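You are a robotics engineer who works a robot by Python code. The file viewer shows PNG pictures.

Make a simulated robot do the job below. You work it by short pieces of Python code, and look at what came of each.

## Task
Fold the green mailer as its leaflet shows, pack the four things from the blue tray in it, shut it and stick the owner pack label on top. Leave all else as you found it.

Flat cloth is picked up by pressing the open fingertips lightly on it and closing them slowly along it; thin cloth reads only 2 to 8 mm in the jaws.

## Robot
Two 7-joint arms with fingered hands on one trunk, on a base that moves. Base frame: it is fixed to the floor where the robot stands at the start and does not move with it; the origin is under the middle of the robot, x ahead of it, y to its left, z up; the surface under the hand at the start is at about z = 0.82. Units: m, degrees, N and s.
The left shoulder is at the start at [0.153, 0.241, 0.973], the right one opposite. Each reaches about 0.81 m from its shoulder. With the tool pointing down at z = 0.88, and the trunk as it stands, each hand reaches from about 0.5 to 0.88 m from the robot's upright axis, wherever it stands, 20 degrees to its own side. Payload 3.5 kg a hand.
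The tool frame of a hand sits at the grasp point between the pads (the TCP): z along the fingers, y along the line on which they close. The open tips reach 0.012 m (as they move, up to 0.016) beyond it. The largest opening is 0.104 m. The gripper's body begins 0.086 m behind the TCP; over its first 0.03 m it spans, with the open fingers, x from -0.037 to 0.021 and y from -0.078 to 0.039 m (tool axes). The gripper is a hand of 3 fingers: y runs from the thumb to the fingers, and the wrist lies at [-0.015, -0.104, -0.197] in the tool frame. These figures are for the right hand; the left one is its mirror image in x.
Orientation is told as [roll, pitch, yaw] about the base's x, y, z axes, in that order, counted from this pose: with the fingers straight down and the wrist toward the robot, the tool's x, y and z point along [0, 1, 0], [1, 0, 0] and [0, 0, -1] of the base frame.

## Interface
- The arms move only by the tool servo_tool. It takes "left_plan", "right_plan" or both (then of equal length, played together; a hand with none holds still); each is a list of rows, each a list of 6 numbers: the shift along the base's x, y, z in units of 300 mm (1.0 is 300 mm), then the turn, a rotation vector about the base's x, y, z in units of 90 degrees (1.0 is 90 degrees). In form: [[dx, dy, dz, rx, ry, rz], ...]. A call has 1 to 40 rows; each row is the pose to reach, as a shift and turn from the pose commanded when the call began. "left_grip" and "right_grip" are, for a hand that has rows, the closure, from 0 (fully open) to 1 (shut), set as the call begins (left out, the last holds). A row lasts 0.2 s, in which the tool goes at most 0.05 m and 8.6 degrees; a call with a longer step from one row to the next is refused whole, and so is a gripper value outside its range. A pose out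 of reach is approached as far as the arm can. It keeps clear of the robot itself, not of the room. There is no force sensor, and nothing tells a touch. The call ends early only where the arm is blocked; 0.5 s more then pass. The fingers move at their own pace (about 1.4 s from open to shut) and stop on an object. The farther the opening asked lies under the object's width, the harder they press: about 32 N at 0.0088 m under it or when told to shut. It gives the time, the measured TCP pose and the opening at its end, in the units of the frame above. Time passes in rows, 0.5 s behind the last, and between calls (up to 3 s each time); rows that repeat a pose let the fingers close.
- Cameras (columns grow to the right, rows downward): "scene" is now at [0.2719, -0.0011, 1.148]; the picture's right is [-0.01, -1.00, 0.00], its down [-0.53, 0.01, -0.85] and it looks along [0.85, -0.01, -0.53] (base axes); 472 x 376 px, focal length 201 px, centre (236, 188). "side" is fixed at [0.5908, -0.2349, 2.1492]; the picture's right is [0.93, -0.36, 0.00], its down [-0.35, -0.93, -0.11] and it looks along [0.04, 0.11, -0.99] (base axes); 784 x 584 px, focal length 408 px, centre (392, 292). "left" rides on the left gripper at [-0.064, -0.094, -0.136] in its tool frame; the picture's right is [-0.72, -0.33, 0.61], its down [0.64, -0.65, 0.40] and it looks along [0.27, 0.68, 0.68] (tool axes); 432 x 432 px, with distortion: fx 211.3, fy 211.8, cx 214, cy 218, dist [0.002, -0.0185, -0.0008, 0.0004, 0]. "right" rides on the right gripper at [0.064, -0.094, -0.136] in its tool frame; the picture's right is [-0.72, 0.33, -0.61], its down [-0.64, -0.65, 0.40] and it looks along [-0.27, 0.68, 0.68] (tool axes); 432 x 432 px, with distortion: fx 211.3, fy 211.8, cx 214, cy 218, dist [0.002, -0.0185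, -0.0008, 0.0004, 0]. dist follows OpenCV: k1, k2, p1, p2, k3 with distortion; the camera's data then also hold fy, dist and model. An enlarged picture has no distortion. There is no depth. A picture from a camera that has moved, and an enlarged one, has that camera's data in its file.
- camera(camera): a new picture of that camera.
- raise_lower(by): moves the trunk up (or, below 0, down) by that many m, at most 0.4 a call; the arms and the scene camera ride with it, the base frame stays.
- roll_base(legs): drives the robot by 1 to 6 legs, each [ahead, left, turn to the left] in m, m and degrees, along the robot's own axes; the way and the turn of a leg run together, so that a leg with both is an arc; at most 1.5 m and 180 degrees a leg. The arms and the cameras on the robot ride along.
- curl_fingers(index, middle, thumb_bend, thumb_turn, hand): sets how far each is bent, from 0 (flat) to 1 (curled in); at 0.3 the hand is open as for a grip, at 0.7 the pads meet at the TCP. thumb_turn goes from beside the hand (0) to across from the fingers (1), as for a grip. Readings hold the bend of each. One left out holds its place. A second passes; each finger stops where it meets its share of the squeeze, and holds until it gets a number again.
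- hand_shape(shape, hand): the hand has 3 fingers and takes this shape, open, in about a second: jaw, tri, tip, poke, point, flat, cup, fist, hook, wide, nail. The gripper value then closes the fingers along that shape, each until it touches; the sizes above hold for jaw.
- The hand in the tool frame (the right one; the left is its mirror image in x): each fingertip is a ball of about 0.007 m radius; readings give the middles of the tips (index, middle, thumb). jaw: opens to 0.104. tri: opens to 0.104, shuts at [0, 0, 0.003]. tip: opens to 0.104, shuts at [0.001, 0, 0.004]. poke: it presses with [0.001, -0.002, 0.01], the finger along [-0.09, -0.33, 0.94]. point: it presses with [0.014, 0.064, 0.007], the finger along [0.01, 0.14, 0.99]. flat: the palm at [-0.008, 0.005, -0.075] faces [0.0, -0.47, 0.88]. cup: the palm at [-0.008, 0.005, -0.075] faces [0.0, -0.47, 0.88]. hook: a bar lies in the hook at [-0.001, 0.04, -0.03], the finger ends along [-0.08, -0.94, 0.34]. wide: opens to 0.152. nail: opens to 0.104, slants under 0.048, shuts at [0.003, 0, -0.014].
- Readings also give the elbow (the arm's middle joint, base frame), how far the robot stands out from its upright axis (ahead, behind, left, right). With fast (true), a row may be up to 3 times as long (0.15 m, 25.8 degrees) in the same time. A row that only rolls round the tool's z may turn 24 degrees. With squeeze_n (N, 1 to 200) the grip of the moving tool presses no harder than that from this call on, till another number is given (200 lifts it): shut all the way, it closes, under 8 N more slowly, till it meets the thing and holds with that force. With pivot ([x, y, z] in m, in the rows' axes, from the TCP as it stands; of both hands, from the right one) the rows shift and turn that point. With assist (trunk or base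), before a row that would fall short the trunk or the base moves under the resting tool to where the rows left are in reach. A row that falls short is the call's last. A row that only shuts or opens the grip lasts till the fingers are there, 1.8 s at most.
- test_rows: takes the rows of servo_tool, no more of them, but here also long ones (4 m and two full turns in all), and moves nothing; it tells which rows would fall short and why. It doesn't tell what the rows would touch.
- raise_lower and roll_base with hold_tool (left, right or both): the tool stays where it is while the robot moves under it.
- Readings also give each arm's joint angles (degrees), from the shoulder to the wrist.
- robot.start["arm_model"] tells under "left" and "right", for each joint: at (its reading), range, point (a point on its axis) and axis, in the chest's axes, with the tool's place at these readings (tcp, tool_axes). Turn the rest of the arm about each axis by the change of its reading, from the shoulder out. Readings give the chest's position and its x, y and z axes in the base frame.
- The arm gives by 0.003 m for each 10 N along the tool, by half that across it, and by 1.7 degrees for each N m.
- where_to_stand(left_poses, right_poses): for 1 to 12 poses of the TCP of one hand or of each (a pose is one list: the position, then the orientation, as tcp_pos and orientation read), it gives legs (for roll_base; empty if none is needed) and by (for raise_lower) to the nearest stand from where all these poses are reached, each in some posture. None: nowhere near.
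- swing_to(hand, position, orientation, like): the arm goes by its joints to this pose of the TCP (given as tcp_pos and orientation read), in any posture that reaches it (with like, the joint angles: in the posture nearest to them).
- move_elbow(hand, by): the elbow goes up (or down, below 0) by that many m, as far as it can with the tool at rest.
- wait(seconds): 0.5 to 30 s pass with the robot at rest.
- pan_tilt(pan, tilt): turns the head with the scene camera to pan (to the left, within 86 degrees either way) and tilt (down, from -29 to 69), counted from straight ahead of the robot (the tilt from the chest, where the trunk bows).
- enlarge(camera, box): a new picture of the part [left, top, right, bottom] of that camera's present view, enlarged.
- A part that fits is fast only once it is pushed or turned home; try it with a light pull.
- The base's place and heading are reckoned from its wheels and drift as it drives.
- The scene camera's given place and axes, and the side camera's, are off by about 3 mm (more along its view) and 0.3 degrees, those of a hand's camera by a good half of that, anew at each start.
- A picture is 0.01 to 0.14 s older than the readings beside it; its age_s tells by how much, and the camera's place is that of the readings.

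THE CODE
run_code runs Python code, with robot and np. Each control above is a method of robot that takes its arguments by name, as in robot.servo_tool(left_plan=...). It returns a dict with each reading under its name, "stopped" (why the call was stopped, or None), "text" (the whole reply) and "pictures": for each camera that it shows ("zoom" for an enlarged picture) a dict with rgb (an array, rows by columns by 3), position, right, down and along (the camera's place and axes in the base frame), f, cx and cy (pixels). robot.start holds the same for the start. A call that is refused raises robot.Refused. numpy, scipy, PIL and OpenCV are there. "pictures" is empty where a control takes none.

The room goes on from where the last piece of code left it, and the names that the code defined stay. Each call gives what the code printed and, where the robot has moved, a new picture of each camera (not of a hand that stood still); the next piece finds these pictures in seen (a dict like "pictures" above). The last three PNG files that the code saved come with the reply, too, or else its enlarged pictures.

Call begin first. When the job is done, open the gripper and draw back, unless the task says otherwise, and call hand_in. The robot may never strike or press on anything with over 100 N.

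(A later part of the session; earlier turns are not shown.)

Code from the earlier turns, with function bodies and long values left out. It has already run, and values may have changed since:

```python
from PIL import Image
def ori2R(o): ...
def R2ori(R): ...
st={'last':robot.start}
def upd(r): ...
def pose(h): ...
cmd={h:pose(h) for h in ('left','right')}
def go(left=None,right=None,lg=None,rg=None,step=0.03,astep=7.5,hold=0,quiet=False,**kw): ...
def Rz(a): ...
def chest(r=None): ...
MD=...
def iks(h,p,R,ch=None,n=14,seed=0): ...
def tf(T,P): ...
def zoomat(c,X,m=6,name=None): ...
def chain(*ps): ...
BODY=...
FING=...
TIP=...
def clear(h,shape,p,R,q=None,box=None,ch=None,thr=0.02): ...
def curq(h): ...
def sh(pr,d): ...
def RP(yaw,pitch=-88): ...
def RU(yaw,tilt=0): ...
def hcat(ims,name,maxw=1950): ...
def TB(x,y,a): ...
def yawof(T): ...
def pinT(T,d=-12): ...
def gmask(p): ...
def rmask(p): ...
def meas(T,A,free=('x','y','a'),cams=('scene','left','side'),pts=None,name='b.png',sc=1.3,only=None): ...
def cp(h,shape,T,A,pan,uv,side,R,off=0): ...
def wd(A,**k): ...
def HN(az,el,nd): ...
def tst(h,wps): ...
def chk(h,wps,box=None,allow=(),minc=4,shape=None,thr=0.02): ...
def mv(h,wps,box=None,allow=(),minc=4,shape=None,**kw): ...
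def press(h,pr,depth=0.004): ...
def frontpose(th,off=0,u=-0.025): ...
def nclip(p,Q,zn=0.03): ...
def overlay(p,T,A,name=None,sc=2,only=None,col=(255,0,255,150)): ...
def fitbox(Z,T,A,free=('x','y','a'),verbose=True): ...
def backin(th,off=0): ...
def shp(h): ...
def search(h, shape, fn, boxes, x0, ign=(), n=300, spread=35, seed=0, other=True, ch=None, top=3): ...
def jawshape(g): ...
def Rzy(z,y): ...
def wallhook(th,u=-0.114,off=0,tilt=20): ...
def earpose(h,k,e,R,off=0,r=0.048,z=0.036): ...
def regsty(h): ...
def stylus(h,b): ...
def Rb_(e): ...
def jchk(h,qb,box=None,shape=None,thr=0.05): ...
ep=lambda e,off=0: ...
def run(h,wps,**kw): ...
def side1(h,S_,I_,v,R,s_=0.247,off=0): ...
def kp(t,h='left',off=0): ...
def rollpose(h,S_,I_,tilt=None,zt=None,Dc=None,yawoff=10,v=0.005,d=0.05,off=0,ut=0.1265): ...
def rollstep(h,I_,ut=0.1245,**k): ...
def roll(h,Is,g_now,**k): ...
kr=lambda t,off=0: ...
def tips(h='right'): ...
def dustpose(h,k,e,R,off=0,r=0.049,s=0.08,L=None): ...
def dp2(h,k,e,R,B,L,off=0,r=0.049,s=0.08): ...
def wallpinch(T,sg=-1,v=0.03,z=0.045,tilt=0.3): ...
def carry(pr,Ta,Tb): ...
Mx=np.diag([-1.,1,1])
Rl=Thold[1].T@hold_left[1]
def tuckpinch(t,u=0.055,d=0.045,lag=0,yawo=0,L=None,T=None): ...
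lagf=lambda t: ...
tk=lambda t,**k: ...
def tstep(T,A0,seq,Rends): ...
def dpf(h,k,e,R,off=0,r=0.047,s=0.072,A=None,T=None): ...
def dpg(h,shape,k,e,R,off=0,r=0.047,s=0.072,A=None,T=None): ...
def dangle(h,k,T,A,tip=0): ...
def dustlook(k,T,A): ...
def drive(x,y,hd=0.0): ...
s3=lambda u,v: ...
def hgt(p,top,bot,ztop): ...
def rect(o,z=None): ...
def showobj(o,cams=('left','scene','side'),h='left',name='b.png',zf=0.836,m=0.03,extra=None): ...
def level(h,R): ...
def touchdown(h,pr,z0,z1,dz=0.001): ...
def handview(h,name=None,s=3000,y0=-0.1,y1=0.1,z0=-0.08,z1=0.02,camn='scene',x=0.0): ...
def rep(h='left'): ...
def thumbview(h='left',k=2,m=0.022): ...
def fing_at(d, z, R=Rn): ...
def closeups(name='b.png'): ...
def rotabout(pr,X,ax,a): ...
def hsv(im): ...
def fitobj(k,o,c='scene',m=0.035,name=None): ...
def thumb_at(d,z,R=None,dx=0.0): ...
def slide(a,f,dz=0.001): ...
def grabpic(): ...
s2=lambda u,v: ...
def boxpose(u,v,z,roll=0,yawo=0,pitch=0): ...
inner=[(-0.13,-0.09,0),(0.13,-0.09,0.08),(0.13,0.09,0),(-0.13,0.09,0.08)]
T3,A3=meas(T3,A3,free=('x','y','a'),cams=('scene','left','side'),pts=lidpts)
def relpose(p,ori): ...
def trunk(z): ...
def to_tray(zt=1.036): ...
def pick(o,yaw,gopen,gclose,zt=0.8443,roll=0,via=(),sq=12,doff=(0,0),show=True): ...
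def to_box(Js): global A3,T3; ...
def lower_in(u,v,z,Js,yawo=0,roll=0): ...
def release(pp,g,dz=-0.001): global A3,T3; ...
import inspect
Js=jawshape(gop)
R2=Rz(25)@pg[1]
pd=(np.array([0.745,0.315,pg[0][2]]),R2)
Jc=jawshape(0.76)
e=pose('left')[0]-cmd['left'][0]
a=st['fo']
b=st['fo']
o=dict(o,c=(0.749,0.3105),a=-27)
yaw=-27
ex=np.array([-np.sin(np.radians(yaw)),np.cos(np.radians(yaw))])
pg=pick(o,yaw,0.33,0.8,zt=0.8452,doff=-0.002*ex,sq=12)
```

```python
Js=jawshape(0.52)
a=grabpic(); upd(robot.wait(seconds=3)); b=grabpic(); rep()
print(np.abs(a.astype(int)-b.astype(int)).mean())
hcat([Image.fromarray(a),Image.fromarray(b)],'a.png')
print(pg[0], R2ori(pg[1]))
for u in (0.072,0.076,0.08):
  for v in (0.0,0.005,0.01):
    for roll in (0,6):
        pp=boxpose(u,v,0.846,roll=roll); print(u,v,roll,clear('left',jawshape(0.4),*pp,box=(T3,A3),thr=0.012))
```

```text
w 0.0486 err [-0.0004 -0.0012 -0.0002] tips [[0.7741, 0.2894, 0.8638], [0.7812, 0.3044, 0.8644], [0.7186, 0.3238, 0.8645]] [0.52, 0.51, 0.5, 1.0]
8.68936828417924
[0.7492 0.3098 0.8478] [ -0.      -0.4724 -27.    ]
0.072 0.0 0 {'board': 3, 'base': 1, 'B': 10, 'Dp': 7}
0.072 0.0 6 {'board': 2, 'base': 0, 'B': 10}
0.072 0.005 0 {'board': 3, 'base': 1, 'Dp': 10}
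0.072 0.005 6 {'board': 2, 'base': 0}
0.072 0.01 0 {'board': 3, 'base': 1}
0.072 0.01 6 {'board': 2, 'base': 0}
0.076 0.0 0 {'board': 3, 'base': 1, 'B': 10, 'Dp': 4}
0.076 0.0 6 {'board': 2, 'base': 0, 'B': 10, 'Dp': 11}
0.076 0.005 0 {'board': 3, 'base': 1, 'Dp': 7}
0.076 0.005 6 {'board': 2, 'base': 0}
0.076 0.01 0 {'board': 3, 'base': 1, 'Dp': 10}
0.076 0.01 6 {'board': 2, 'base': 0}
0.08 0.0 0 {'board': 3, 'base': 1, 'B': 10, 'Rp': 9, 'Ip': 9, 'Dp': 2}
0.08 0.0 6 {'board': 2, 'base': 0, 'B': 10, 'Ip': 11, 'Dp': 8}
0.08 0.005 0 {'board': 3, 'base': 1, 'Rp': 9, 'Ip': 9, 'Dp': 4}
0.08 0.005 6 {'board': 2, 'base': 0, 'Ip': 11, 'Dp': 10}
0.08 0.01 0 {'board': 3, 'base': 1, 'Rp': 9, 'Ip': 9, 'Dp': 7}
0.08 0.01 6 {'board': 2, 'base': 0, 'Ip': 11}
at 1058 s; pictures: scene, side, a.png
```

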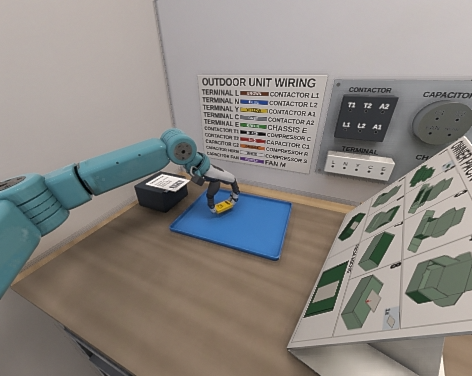

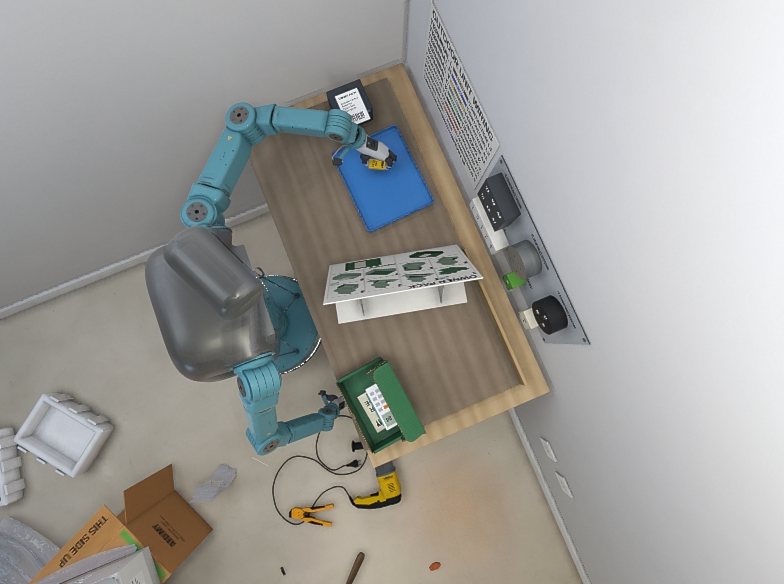

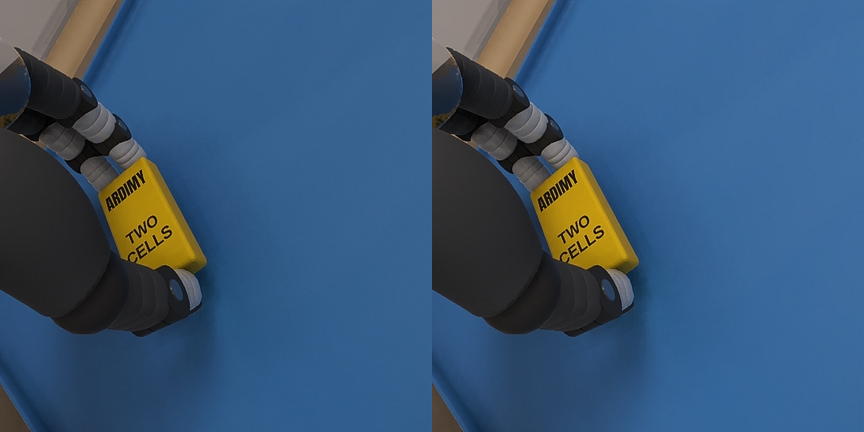

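```python
mv('left',[sh(pg,[0,0,0.07])],shape=Js,step=0.02)
to_box(Js)
T3,A3=meas(T3,A3,free=(),cams=('scene','left','side'),pts=inner,only='base')
print(T3[0],yawof(T3))
```

```text
left clear {} arms 365 reach True
left clear {} arms 365 reach True
base [-0.0565, -0.2891, 0.1] stands out [0.607, 0.24, 0.442, 0.509]
left clear {} arms 263 reach True
w 0.0486 err [0. 0. 0.] tips [[0.4554, -0.3809, 0.988], [0.4545, -0.3638, 0.9888], [0.3905, -0.3832, 0.989]] [0.52, 0.52, 0.52, 1.0]
fit {'x': 0.4794, 'y': -0.4052, 'a': 97.1} cost 0.0437
[ 0.4794 -0.4052  0.833 ] 97.0958076889574
at 1074 s; pictures: scene, right, left, side, b.png
```

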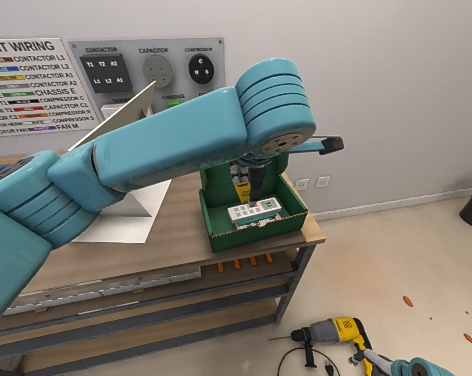

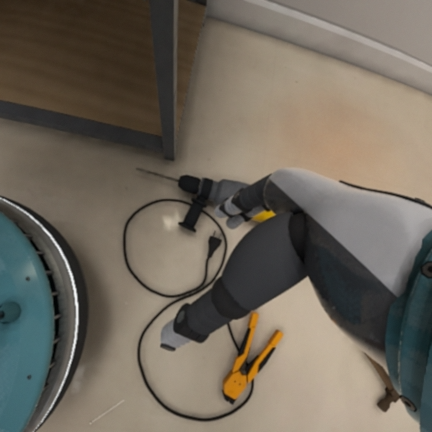

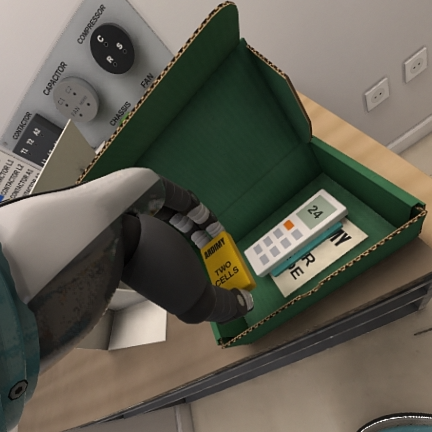

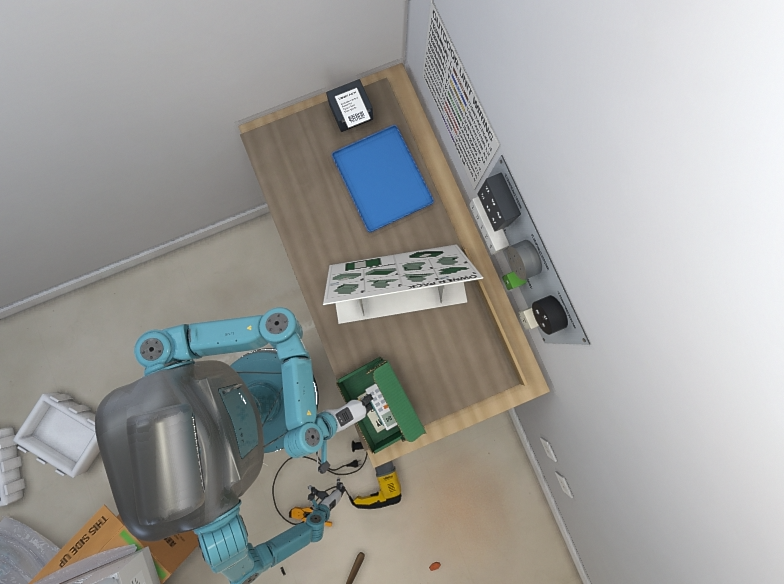

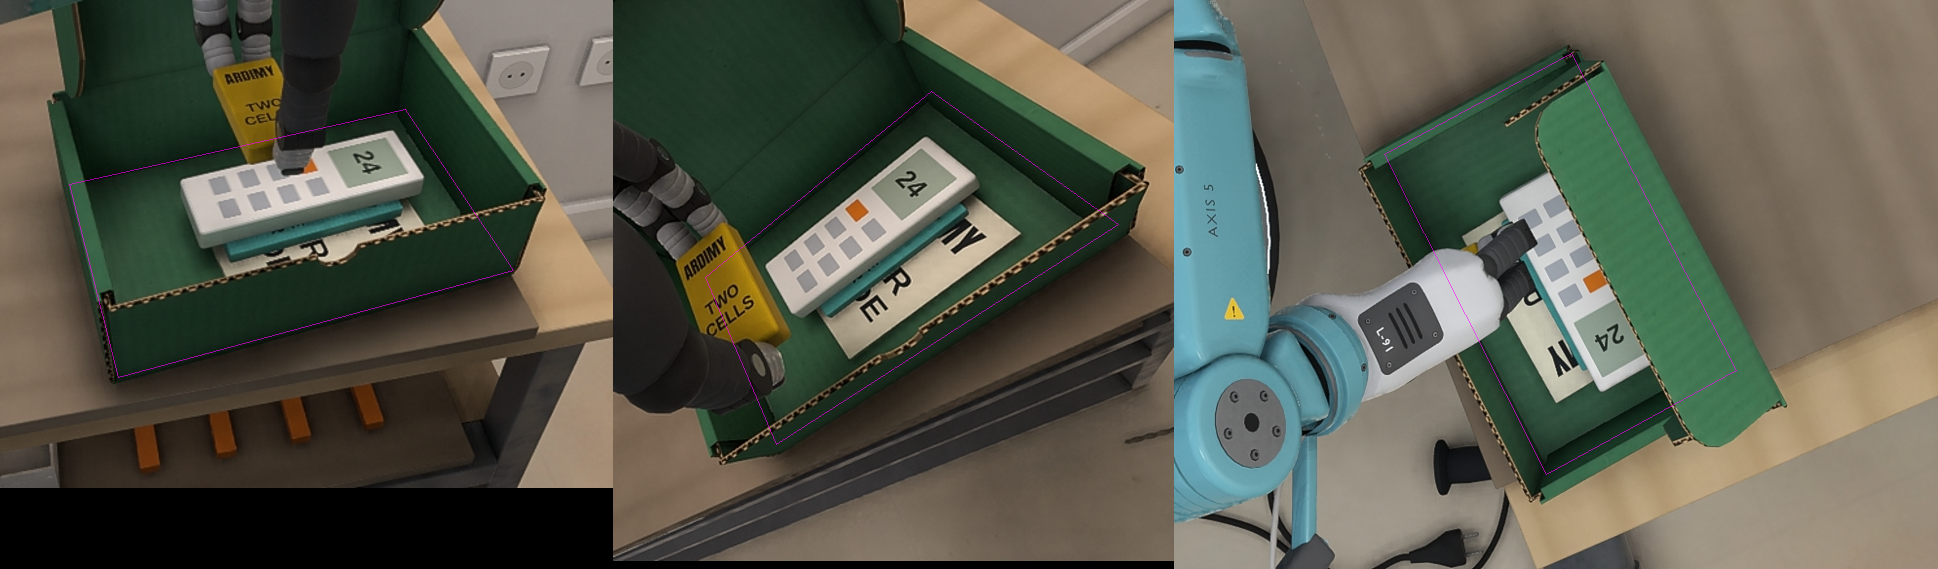

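```python
pp=lower_in(0.074,0.007,0.846,Js,roll=3)
```

```text
left clear {'Dp': 3, 'Rp': 19, 'Ip': 19} arms 228 reach True
Traceback (most recent call last):
  File "code200", line 1, in <module>
    pp=lower_in(0.074,0.007,0.846,Js,roll=3)
  File "code186", line 10, in lower_in
    mv('left',[sh(pp,[-0.015,0,0.955-z]),sh(pp,[0,0,0.92-z])],box=(T3,A3),shape=Js,hold=1)
    ~~^^^^^^^^^^^^^^^^^^^^^^^^^^^^^^^^^^^^^^^^^^^^^^^^^^^^^^^^^^^^^^^^^^^^^^^^^^^^^^^^^^^^
  File "code52", line 19, in mv
    chk(h,wps,box,allow,minc,shape); kw.setdefault('quiet',True); return go(**{h:wps},**kw)
    ~~~^^^^^^^^^^^^^^^^^^^^^^^^^^^^
  File "code52", line 17, in chk
    if bad or not ok or aa<3: raise RuntimeError('check failed %s'%bad)
                              ^^^^^^^^^^^^^^^^^^^^^^^^^^^^^^^^^^^^^^^^^
RuntimeError: check failed {'Dp': 3}
at 1074 s; pictures: scene, side
```

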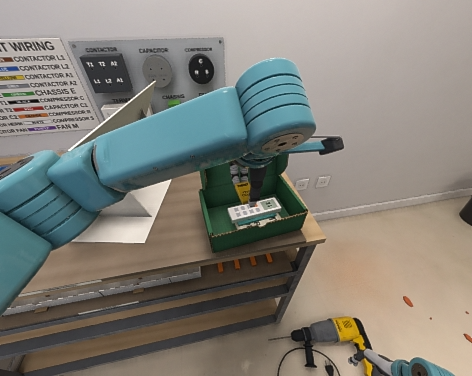

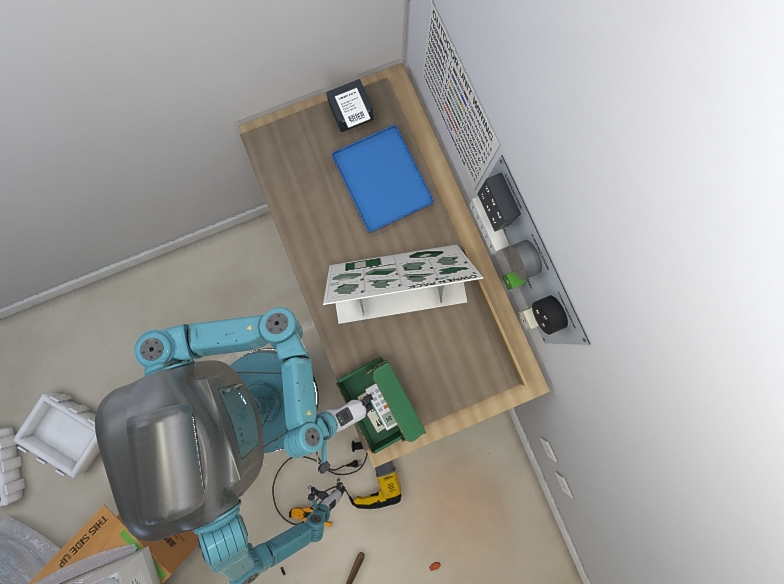

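```python
pp=boxpose(0.074,0.008,0.846,roll=4)
mv('left',[boxpose(0.062,0.022,0.955,roll=4),boxpose(0.064,0.012,0.915,roll=4),boxpose(0.073,0.009,0.88,roll=4)],box=(T3,A3),shape=Js,hold=1,step=0.02); rep()
e=pose('left')[0]-cmd['left'][0]; pp=sh(pp,-e*[1,1,0])
meas(T3,A3,free=(),cams=('scene','left','side'),pts=inner,only='base');
```

```text
left clear {'Dp': 7, 'Rp': 19, 'Ip': 18} arms 228 reach True
w 0.0486 err [-0.0007  0.0004 -0.0022] tips [[0.4908, -0.3357, 0.8733], [0.4898, -0.3187, 0.8753], [0.4259, -0.3381, 0.8747]] [0.52, 0.52, 0.52, 1.0]
at 1076 s; pictures: scene, left, side, b.png
```

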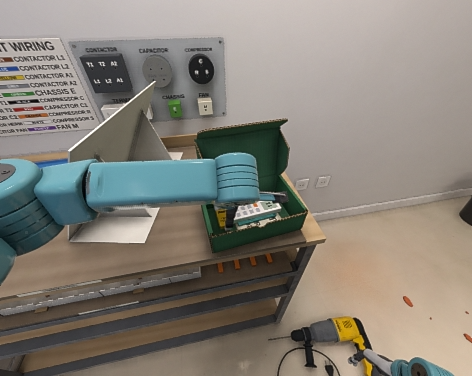

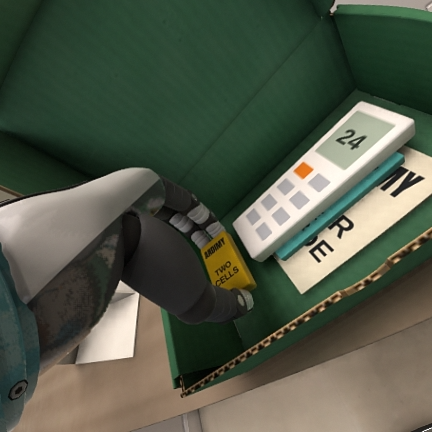

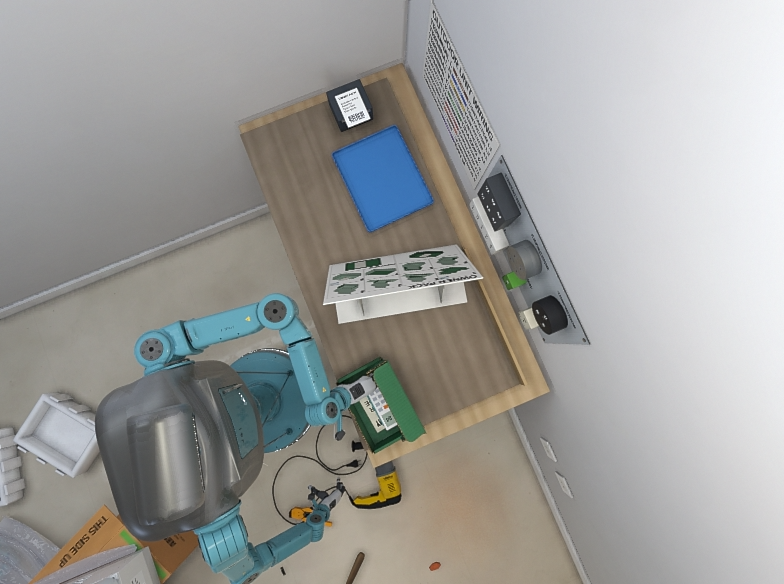

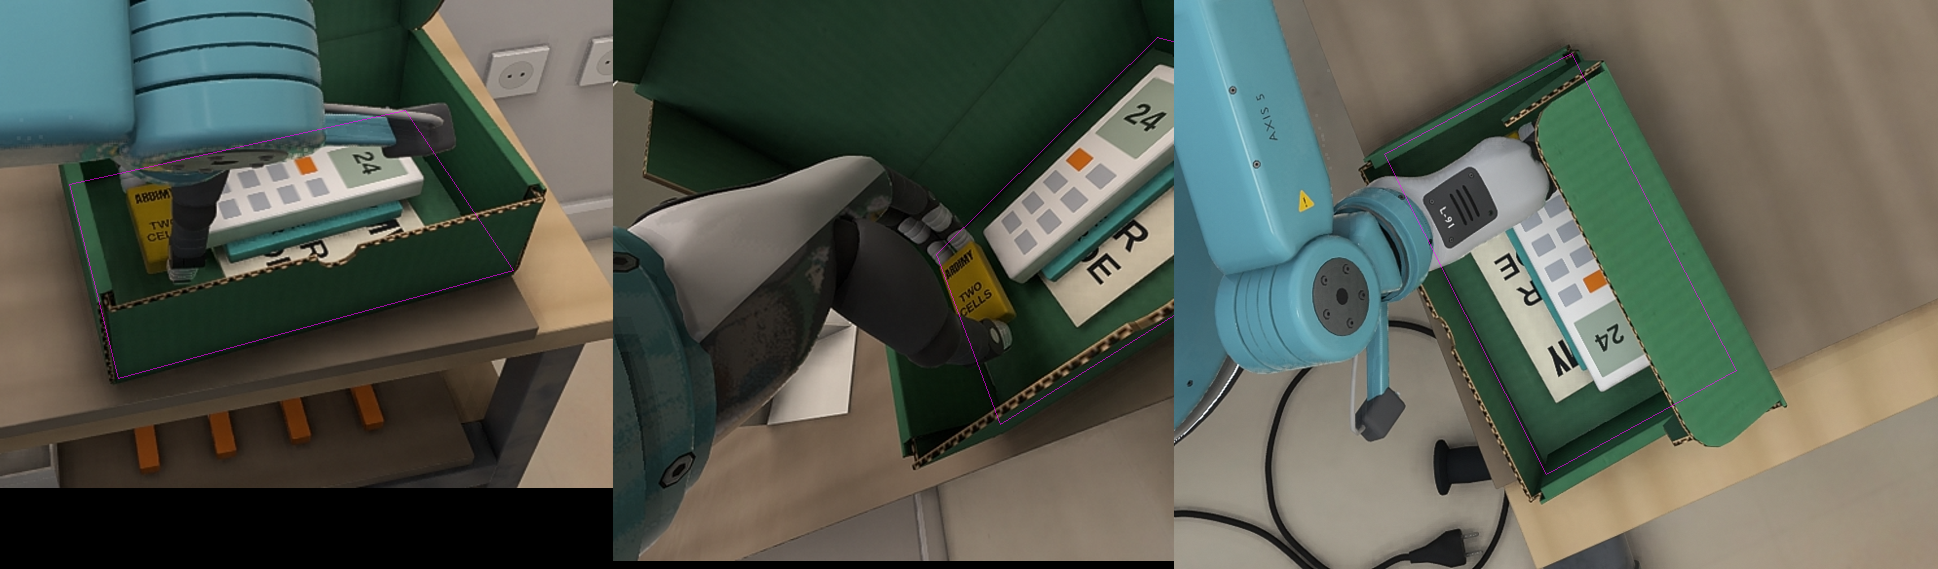

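```python
mv('left',[sh(pp,[0,0,0.011])],box=(T3,A3),shape=Js,step=0.008,hold=1,minc=2); rep()
hcat([Image.fromarray(grabpic()),Image.fromarray(np.asarray(zoomat('scene',np.array([tf(T3,[u,v,0.02]) for u in (0.02,0.115) for v in (-0.05,0.06)]))['rgb']).astype(np.uint8))],'a.png')
```

```text
left clear {'Rp': 19, 'Ip': 17, 'Dp': 8, 'board': 14, 'base': 12} arms 264 reach True
w 0.0486 err [-0.002  -0.0005 -0.0014] tips [[0.4911, -0.3358, 0.8511], [0.4901, -0.3188, 0.8531], [0.4262, -0.3382, 0.8525]] [0.52, 0.52, 0.52, 1.0]
at 1077 s; pictures: scene, left, side, a.png
```

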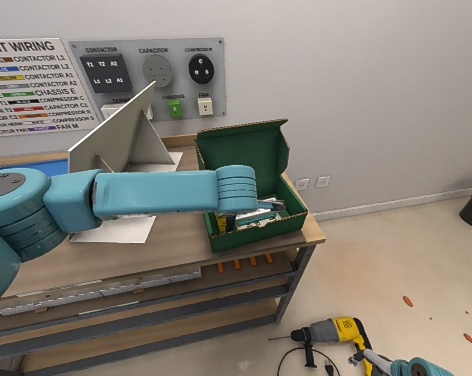

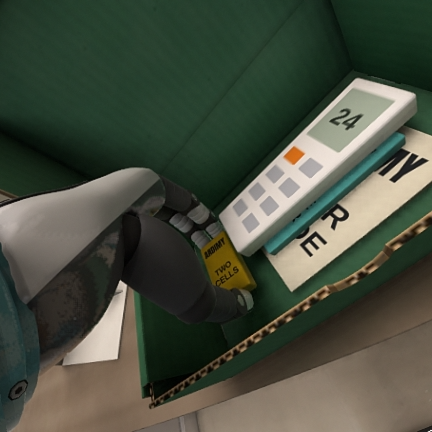

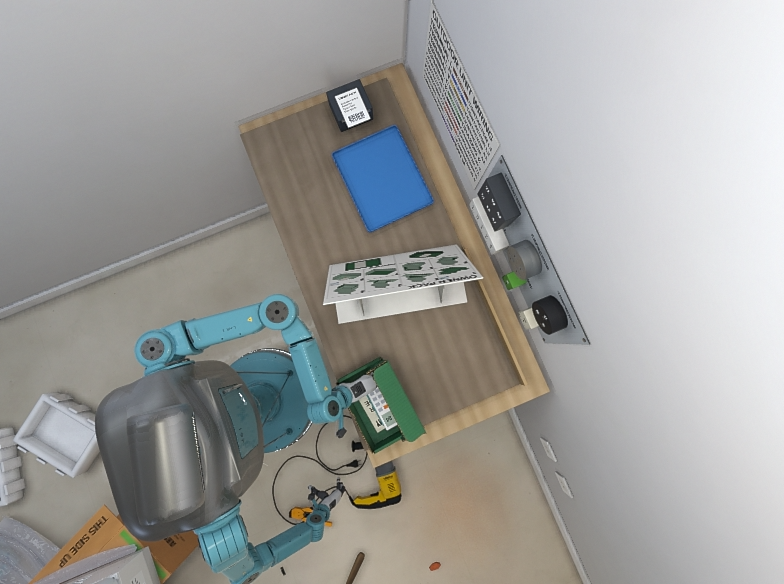

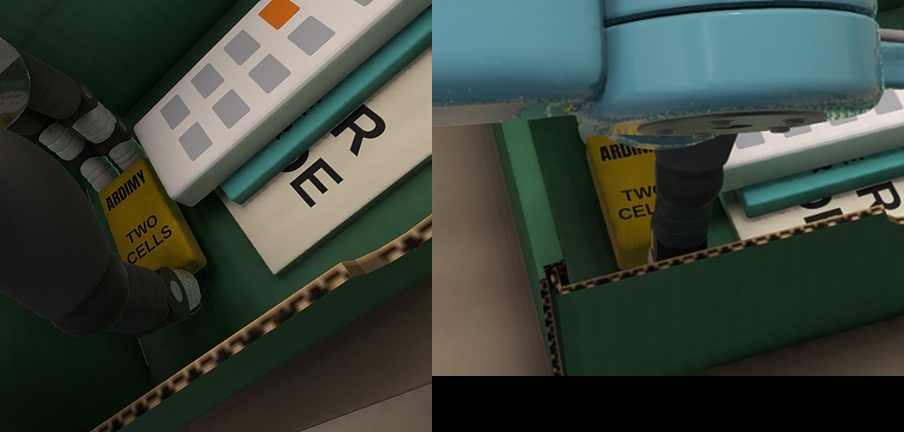

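```python
go(left=[sh(pp,[0.001,0,0.0015])],step=0.004,hold=1,quiet=True); rep()
go(left=[cmd['left']],lg=0.42,hold=4,quiet=True); rep()
J2=jawshape(0.42)
mv('left',[sh(pp,[0,0,0.03]),boxpose(0.064,0.012,0.915,roll=4),boxpose(0.06,0.025,0.955,roll=4),(np.array([0.39,-0.27,1.0]),ori2R([0,0,0]))],box=(T3,A3),shape=J2,allow=('base','board'),step=0.02,minc=3)
meas(T3,A3,free=(),cams=('scene','left','side'),pts=inner,only='base',name='c.png');
```

```text
w 0.0486 err [-0.0005  0.001   0.0004] tips [[0.4936, -0.3343, 0.8434], [0.4926, -0.3173, 0.8454], [0.4287, -0.3367, 0.8448]] [0.52, 0.52, 0.52, 1.0]
w 0.0600 err [-0.0007  0.0009  0.0005] tips [[0.5003, -0.3337, 0.8433], [0.4989, -0.3168, 0.8443], [0.4255, -0.3362, 0.8449]] [0.47, 0.47, 0.47, 1.0]
left clear {'board': 18, 'base': 16, 'B': 18, 'L': 19, 'Rp': 18, 'Ip': 17, 'Dp': 3} arms 236 reach True
left err [ 0.0006 -0.0013 -0.0026] 0.4
at 1083 s; pictures: scene, left, side, c.png
```

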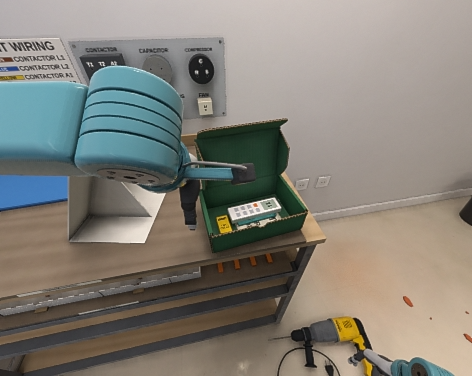

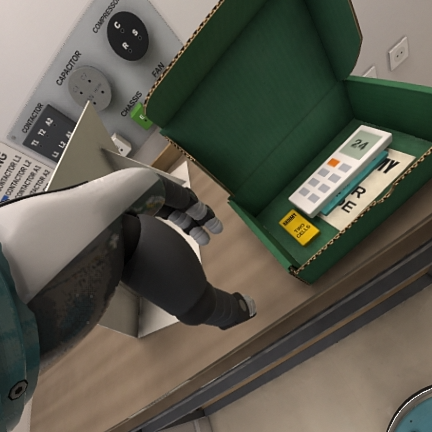

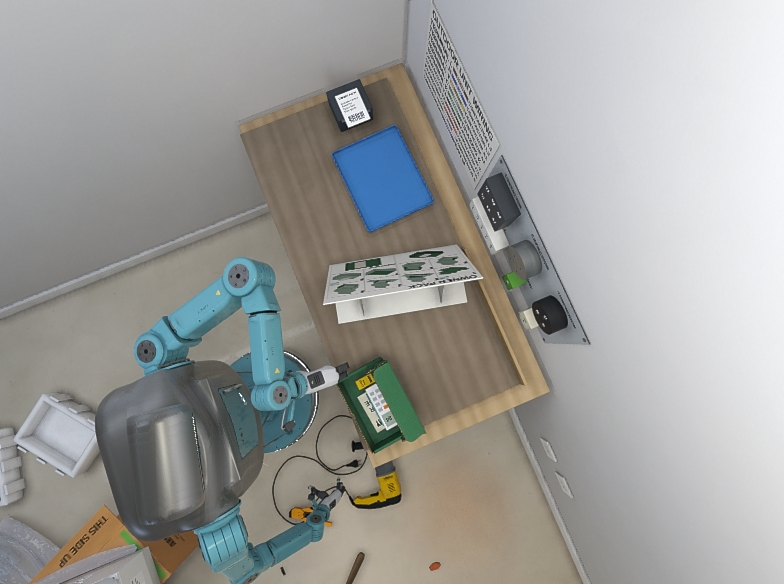

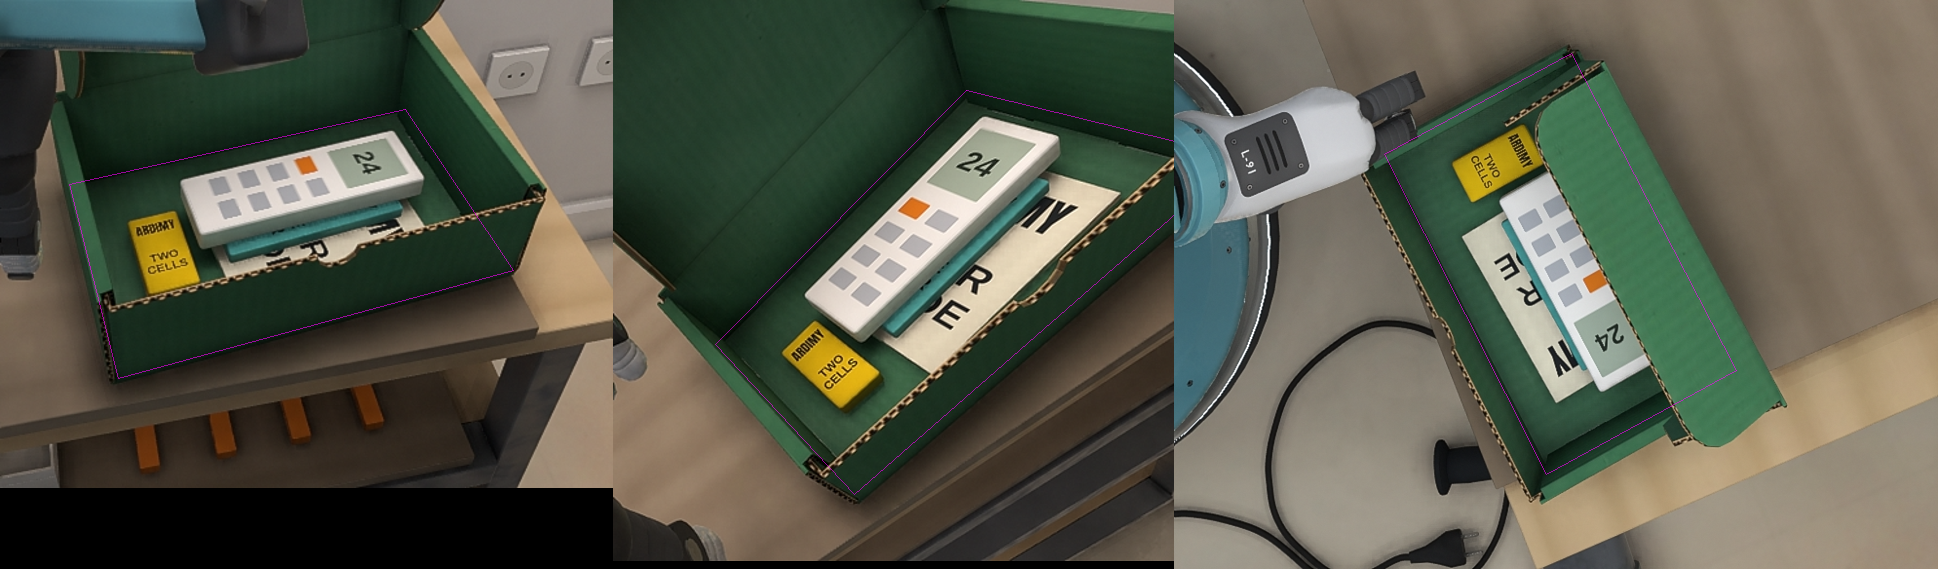

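```python
print(TIP); print({k:len(v) for k,v in FING.items()})
print(Rl, R2ori(T3[1]@Rl), R2ori(T3[1]@(Mx@Rl@Mx)))
print(curq('left'),curq('right')); print(st['last']['text'])
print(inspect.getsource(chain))
for k in ('flat','point','poke','fist','hook'):
    if k in FING: print(k, np.round(np.array(FING[k]),3).tolist())
```

```text
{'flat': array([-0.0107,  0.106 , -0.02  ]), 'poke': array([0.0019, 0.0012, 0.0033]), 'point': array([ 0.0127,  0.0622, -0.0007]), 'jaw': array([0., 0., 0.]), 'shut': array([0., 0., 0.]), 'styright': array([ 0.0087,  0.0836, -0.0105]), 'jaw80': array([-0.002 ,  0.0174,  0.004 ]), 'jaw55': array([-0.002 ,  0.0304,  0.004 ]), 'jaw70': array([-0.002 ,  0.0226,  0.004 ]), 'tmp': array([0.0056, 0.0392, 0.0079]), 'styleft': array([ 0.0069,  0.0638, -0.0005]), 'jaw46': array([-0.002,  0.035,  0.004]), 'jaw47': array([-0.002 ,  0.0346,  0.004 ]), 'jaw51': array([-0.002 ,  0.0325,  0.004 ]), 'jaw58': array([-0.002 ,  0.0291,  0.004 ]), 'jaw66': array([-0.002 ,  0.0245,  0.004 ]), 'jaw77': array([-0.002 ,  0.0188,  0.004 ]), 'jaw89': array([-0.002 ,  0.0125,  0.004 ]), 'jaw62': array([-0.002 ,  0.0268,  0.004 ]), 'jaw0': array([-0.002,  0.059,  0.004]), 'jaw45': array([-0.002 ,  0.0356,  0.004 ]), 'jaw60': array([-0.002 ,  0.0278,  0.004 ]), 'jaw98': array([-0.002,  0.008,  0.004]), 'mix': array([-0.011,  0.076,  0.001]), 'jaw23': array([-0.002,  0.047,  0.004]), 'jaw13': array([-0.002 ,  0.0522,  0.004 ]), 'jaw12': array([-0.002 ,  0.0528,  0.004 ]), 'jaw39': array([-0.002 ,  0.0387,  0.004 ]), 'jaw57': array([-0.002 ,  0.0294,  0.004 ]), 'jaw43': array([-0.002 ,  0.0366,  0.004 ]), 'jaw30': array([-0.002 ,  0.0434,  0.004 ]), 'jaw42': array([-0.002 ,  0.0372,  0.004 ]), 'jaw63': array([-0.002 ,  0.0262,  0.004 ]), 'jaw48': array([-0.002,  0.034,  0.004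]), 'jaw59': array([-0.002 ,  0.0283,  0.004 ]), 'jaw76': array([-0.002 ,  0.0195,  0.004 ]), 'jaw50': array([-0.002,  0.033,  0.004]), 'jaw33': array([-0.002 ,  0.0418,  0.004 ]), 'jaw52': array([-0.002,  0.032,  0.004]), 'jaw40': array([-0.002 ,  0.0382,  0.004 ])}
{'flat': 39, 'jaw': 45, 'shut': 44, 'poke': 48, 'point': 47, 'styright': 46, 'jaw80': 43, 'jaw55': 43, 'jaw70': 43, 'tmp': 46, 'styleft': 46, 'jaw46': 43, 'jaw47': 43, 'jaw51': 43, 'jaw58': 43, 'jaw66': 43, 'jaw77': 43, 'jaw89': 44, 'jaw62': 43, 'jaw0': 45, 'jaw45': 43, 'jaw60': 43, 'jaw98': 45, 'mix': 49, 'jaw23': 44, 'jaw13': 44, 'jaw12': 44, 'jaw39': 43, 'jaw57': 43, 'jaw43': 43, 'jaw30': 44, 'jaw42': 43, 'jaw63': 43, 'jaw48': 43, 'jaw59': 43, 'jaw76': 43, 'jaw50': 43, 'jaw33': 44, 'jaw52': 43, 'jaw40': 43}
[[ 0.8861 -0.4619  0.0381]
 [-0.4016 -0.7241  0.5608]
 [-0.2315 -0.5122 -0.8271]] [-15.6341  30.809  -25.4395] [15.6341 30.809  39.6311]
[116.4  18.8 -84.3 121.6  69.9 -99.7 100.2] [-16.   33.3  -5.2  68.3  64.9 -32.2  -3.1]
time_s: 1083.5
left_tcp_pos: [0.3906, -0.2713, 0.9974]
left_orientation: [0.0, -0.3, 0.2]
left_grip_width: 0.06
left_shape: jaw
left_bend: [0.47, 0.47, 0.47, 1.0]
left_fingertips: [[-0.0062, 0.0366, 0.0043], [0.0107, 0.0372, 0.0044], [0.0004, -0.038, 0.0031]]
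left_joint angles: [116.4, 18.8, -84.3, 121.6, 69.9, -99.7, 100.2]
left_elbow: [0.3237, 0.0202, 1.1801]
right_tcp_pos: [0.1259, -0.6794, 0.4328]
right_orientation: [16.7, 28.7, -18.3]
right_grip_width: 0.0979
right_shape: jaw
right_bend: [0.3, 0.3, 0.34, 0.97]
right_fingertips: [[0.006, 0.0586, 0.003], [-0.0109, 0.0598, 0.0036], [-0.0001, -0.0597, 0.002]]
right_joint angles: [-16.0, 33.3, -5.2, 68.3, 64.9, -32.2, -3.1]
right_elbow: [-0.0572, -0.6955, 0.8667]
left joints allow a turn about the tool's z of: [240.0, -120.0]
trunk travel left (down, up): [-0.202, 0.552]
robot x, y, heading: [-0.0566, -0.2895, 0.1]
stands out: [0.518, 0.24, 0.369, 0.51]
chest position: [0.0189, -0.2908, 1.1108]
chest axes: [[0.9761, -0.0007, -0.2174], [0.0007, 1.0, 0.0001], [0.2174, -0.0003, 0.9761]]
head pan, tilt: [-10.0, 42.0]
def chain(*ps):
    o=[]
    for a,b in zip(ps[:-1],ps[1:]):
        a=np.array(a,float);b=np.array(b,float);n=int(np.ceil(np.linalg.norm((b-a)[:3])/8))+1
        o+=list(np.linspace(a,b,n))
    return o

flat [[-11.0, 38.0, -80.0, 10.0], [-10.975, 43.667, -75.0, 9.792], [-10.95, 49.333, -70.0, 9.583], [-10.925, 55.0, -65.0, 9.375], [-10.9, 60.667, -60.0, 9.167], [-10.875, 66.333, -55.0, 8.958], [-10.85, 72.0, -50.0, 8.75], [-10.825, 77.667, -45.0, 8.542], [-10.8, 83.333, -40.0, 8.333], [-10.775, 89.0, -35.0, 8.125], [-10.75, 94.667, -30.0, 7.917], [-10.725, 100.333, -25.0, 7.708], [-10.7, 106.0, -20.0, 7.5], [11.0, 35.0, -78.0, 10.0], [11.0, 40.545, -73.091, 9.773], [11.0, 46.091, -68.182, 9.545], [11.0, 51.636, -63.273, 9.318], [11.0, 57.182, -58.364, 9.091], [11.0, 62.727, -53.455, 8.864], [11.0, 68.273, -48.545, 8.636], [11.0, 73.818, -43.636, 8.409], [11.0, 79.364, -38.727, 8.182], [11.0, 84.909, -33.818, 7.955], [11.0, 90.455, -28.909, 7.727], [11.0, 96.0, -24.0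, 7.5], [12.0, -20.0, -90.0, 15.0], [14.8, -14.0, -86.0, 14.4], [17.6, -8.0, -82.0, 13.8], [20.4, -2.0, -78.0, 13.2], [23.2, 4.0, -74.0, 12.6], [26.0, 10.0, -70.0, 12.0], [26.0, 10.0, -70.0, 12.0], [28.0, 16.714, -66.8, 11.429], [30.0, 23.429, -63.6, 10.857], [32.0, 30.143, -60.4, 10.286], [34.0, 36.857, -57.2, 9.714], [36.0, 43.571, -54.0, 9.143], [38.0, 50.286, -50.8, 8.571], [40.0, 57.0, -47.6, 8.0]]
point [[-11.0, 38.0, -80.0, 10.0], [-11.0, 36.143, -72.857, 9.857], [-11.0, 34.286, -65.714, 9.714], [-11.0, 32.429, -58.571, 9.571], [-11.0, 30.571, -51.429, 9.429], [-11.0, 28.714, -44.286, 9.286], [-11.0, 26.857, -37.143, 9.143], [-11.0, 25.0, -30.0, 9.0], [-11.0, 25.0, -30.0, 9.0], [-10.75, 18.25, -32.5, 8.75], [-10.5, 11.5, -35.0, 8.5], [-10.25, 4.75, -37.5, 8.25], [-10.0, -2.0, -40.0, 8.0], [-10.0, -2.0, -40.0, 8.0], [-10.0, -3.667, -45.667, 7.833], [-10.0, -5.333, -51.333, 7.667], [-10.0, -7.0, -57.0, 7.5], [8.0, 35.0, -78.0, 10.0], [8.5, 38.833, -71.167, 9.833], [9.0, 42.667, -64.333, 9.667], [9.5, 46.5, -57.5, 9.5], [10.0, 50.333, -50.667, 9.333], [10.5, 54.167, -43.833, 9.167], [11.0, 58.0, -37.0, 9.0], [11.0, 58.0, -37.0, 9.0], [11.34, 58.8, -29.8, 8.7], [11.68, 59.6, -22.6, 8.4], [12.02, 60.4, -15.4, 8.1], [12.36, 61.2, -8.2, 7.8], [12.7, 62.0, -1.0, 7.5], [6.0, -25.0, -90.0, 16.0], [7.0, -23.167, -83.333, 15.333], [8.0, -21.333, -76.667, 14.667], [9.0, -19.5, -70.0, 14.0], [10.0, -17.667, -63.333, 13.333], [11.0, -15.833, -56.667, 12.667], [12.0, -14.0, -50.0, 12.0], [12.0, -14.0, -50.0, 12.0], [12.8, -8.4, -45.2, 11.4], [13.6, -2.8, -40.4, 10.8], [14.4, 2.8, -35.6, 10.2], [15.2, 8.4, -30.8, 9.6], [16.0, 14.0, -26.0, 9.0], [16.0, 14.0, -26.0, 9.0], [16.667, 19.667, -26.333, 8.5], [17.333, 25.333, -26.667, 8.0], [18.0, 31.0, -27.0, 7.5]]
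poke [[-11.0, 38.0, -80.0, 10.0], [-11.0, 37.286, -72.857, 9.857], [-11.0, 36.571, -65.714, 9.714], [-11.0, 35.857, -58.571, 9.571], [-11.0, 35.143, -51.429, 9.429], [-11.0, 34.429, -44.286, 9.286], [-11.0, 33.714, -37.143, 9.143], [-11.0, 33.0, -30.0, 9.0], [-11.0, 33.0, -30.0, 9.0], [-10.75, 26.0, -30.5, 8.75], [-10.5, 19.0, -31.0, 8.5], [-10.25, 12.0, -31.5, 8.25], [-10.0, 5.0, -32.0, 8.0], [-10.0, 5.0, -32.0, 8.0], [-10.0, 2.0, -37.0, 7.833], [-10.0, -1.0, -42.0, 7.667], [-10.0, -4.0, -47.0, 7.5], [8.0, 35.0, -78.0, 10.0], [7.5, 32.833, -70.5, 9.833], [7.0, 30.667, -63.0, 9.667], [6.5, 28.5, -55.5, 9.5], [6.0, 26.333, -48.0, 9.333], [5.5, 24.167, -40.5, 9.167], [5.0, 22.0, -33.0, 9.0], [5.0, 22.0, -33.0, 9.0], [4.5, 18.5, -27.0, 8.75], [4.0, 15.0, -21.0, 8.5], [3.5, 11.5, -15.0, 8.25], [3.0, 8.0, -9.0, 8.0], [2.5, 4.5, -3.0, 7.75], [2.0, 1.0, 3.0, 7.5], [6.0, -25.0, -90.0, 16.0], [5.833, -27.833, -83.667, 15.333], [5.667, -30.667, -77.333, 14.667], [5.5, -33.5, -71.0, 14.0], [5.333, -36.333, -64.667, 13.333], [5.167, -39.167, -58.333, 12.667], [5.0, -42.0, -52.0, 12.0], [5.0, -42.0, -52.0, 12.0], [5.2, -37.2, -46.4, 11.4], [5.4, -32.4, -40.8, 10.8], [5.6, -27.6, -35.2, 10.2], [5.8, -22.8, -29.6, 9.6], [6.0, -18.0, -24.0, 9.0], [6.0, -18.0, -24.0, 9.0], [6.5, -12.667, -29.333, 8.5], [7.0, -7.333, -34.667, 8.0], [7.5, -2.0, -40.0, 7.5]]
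at 1083 s; pictures: none, as the robot has not moved
```

```python
print(np.round(np.array(BODY),0).tolist())
print(MD['left']['rng'].tolist())
```

```text
[[-15.0, -104.0, -197.0, 48.0], [-15.0, -99.0, -191.0, 47.0], [-15.0, -95.0, -185.0, 46.0], [-15.0, -90.0, -179.0, 45.0], [-15.0, -85.0, -173.0, 44.0], [-15.0, -81.0, -166.0, 42.0], [-15.0, -76.0, -160.0, 41.0], [-15.0, -71.0, -154.0, 40.0], [-15.0, -67.0, -148.0, 39.0], [-15.0, -62.0, -142.0, 38.0], [-8.0, -40.0, -118.0, 26.0], [-7.0, -33.0, -114.0, 25.0], [-6.0, -26.0, -111.0, 24.0], [-5.0, -19.0, -107.0, 23.0], [-4.0, -12.0, -104.0, 22.0], [-3.0, -5.0, -100.0, 21.0], [-12.0, -5.0, -100.0, 15.0], [-12.0, 2.0, -97.0, 15.0], [-12.0, 8.0, -94.0, 14.0], [-12.0, 15.0, -90.0, 14.0], [-12.0, 21.0, -87.0, 13.0], [-12.0, 28.0, -84.0, 13.0], [8.0, -5.0, -100.0, 15.0], [8.0, 2.0, -97.0, 15.0], [8.0, 8.0, -94.0, 14.0], [8.0, 15.0, -90.0, 14.0], [8.0, 21.0, -87.0, 13.0], [8.0, 28.0, -84.0, 13.0], [10.0, -85.0, -150.0, 12.0], [17.0, -87.0, -149.0, 12.0], [24.0, -88.0, -148.0, 12.0], [30.0, -90.0, -147.0, 11.0], [37.0, -92.0, -146.0, 11.0], [44.0, -93.0, -145.0, 11.0], [50.0, -95.0, -144.0, 10.0], [57.0, -96.0, -143.0, 10.0], [64.0, -98.0, -142.0, 10.0], [66.0, -100.0, -142.0, 24.0]]
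[[-66.0, 170.0], [-23.0, 147.0], [-147.0, 147.0], [2.0, 144.0], [-164.0, 164.0], [-115.0, 115.0], [-172.0, 172.0]]
at 1083 s; pictures: none, as the robot has not moved
```

```python
u_,v_=T3[1][:,0],T3[1][:,1]
def backstop(az,el,u=-0.06,z=0.052,off=0,shape='flat'):
    R=HN(az,el,v_); return cp('right',shape,T3,A3,'B',(u,-0.0713-z),-1,R,off)
for az in (100,108,116):
    for el in (15,30,45):
        pr=backstop(az,el); s=iks('right',*pr,n=5)
        print(az,el,pr[0].round(3),R2ori(pr[1]).round(0),clear('right','flat',*pr,box=(T3,A3),thr=0.015),s[:1])
print(chest())
```

```text
100 15 [ 0.51  -0.541  0.917] [83. 13. 68.] {'B': -1, 'L': -6, 'EBm': 11, 'Sm': 12, 'Dm': -5} []
100 30 [ 0.508 -0.53   0.936] [75. 26. 65.] {'B': -1, 'L': -11, 'EBm': 13, 'Sm': 14, 'Dm': -10} []
100 45 [ 0.505 -0.514  0.951] [64. 38. 59.] {'B': -2, 'L': -9, 'Dm': -11} []
108 15 [ 0.522 -0.547  0.919] [85. 14. 76.] {'B': 0, 'L': -1, 'Dm': 2} []
108 30 [ 0.519 -0.534  0.94 ] [78. 28. 72.] {'B': 0, 'L': -1, 'Dm': -1} []
108 45 [ 0.514 -0.517  0.956] [68. 41. 65.] {'B': -1, 'L': -7, 'Dm': -7} []
116 15 [ 0.536 -0.552  0.922] [86. 15. 84.] {'B': 0, 'L': 1, 'Dm': 10} []
116 30 [ 0.531 -0.537  0.945] [81. 30. 80.] {'B': 0, 'L': 0, 'Dm': 8} []
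116 45 [ 0.523 -0.518  0.961] [72. 44. 72.] {'B': 0, 'L': 0, 'Dm': 2} []
(array([ 0.0189, -0.2908,  1.1108]), array([[ 0.9761,  0.0007,  0.2174],
       [-0.0007,  1.    , -0.0003],
       [-0.2174,  0.0001,  0.9761]]))
at 1083 s; pictures: none, as the robot has not moved
```

```python
c0,C0=chest()
for dx in (0,0.035):
  ch=(c0+[dx,0,0],C0)
  for shape,x0 in (('flat',[60,15,60]),('point',[70,0,25]),('styright',[70,5,35])):
    for u in (-0.075,-0.095):
        print('dx',dx,shape,u)
        fn=lambda R:[cp('right',shape,T3,A3,'B',(u,-0.0713-0.052),-1,R)]
        search('right',shape,fn,[(T3,wd(A3,L=30,T=70))],x0,n=160,spread=35,other=False,ch=ch,top=2)
print(np.round(np.array(FING['styright']),0)[[0,7,15,-1]])
```

```text
dx 0 flat -0.075
(np.float64(-0.06), array([42., 41., 29.]), 2, array([  82.,   28.,  -39.,   59.,   86., -113.,   27.]))
(np.float64(-0.06), array([59., 43., 31.]), 2, array([  78.,   27.,  -30.,   54.,   89., -113.,   33.]))
dx 0 flat -0.095
(np.float64(-0.06), array([42., 41., 29.]), 2, array([  84.,   30.,  -41.,   56.,   87., -113.,   24.]))
(np.float64(-0.06), array([59., 43., 31.]), 2, array([  80.,   29.,  -33.,   50.,   91., -113.,   29.]))
dx 0 point -0.075
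(np.float64(-0.13), array([39., -8., 20.]), 45, array([ 42.,  36., -12.,  92.,  81., -70.,   3.]))
(np.float64(-0.13), array([40., -2., 20.]), 38, array([ 46.,  36., -13.,  90.,  79., -76.,   9.]))
dx 0 point -0.095
(np.float64(0.1), array([93.,  6., 23.]), 22, array([ 50.,  23.,   2.,  48., 105., -93.,   4.]))
(np.float64(0.1), array([48., 25., 30.]), 8, array([  73.,   25.,  -18.,   51.,   74., -106.,    7.]))
dx 0 styright -0.075
(np.float64(0.0), array([44., 17., 45.]), 5, array([  75.,   24.,  -19.,   47.,   75., -110.,  -13.]))
(np.float64(-0.03), array([49., 36., 26.]), 3, array([  72.,   25.,  -20.,   60.,   75., -112.,   26.]))
dx 0 styright -0.095
(np.float64(0.02), array([38., 21., 43.]), 3, array([  77.,   25.,  -21.,   49.,   71., -111.,  -12.]))
(np.float64(0.01), array([49., 36., 26.]), 2, array([  73.,   26.,  -19.,   57.,   75., -113.,   22.]))
dx 0.035 flat -0.075
(np.float64(0.01), array([81., 45., 44.]), 2, array([  74.,   31.,  -31.,   52.,  106., -113.,   38.]))
(np.float64(-0.03), array([60., 37., 40.]), 2, array([  73.,   33.,  -31.,   63.,   97., -113.,   27.]))
dx 0.035 flat -0.095
(np.float64(-0.03), array([60., 37., 40.]), 2, array([  75.,   35.,  -34.,   59.,  100., -113.,   23.]))
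(np.float64(-0.06), array([42., 41., 29.]), 2, array([  77.,   35.,  -38.,   72.,   91., -113.,   32.]))
dx 0.035 point -0.075
(np.float64(-0.13), array([49., 33., 37.]), 2, array([  75.,   25.,  -25.,   52.,   78., -113.,   11.]))
(np.float64(-0.13), array([39., -8., 20.]), 42, array([ 35.,  40., -10., 101.,  82., -68.,   7.]))
dx 0.035 point -0.095
(np.float64(0.15), array([49., 33., 37.]), 2, array([  77.,   26.,  -27.,   48.,   79., -113.,    7.]))
(np.float64(0.14), array([85., 10., 33.]), 13, array([  54.,   26.,   -3.,   49.,  102., -102.,    5.]))
dx 0.035 styright -0.075
(np.float64(0.03), array([51., 19., 49.]), 2, array([  71.,   27.,  -21.,   52.,   84., -113.,   -7.]))
(np.float64(0.01), array([46., 11., 49.]), 5, array([  66.,   29.,  -17.,   60.,   84., -109.,  -12.]))
dx 0.035 styright -0.095
(np.float64(0.12), array([63., 34., 39.]), 2, array([  73.,   31.,  -26.,   51.,   92., -113.,   16.]))
(np.float64(0.11), array([51., 19., 49.]), 2, array([  73.,   29.,  -24.,   47.,   86., -113.,  -11.]))
[[-11.  38. -80.  10.]
 [-11.  33. -30.   9.]
 [-10.  -1. -42.   8.]
 [  8.  -2. -40.   8.]]
at 1083 s; pictures: none, as the robot has not moved
```

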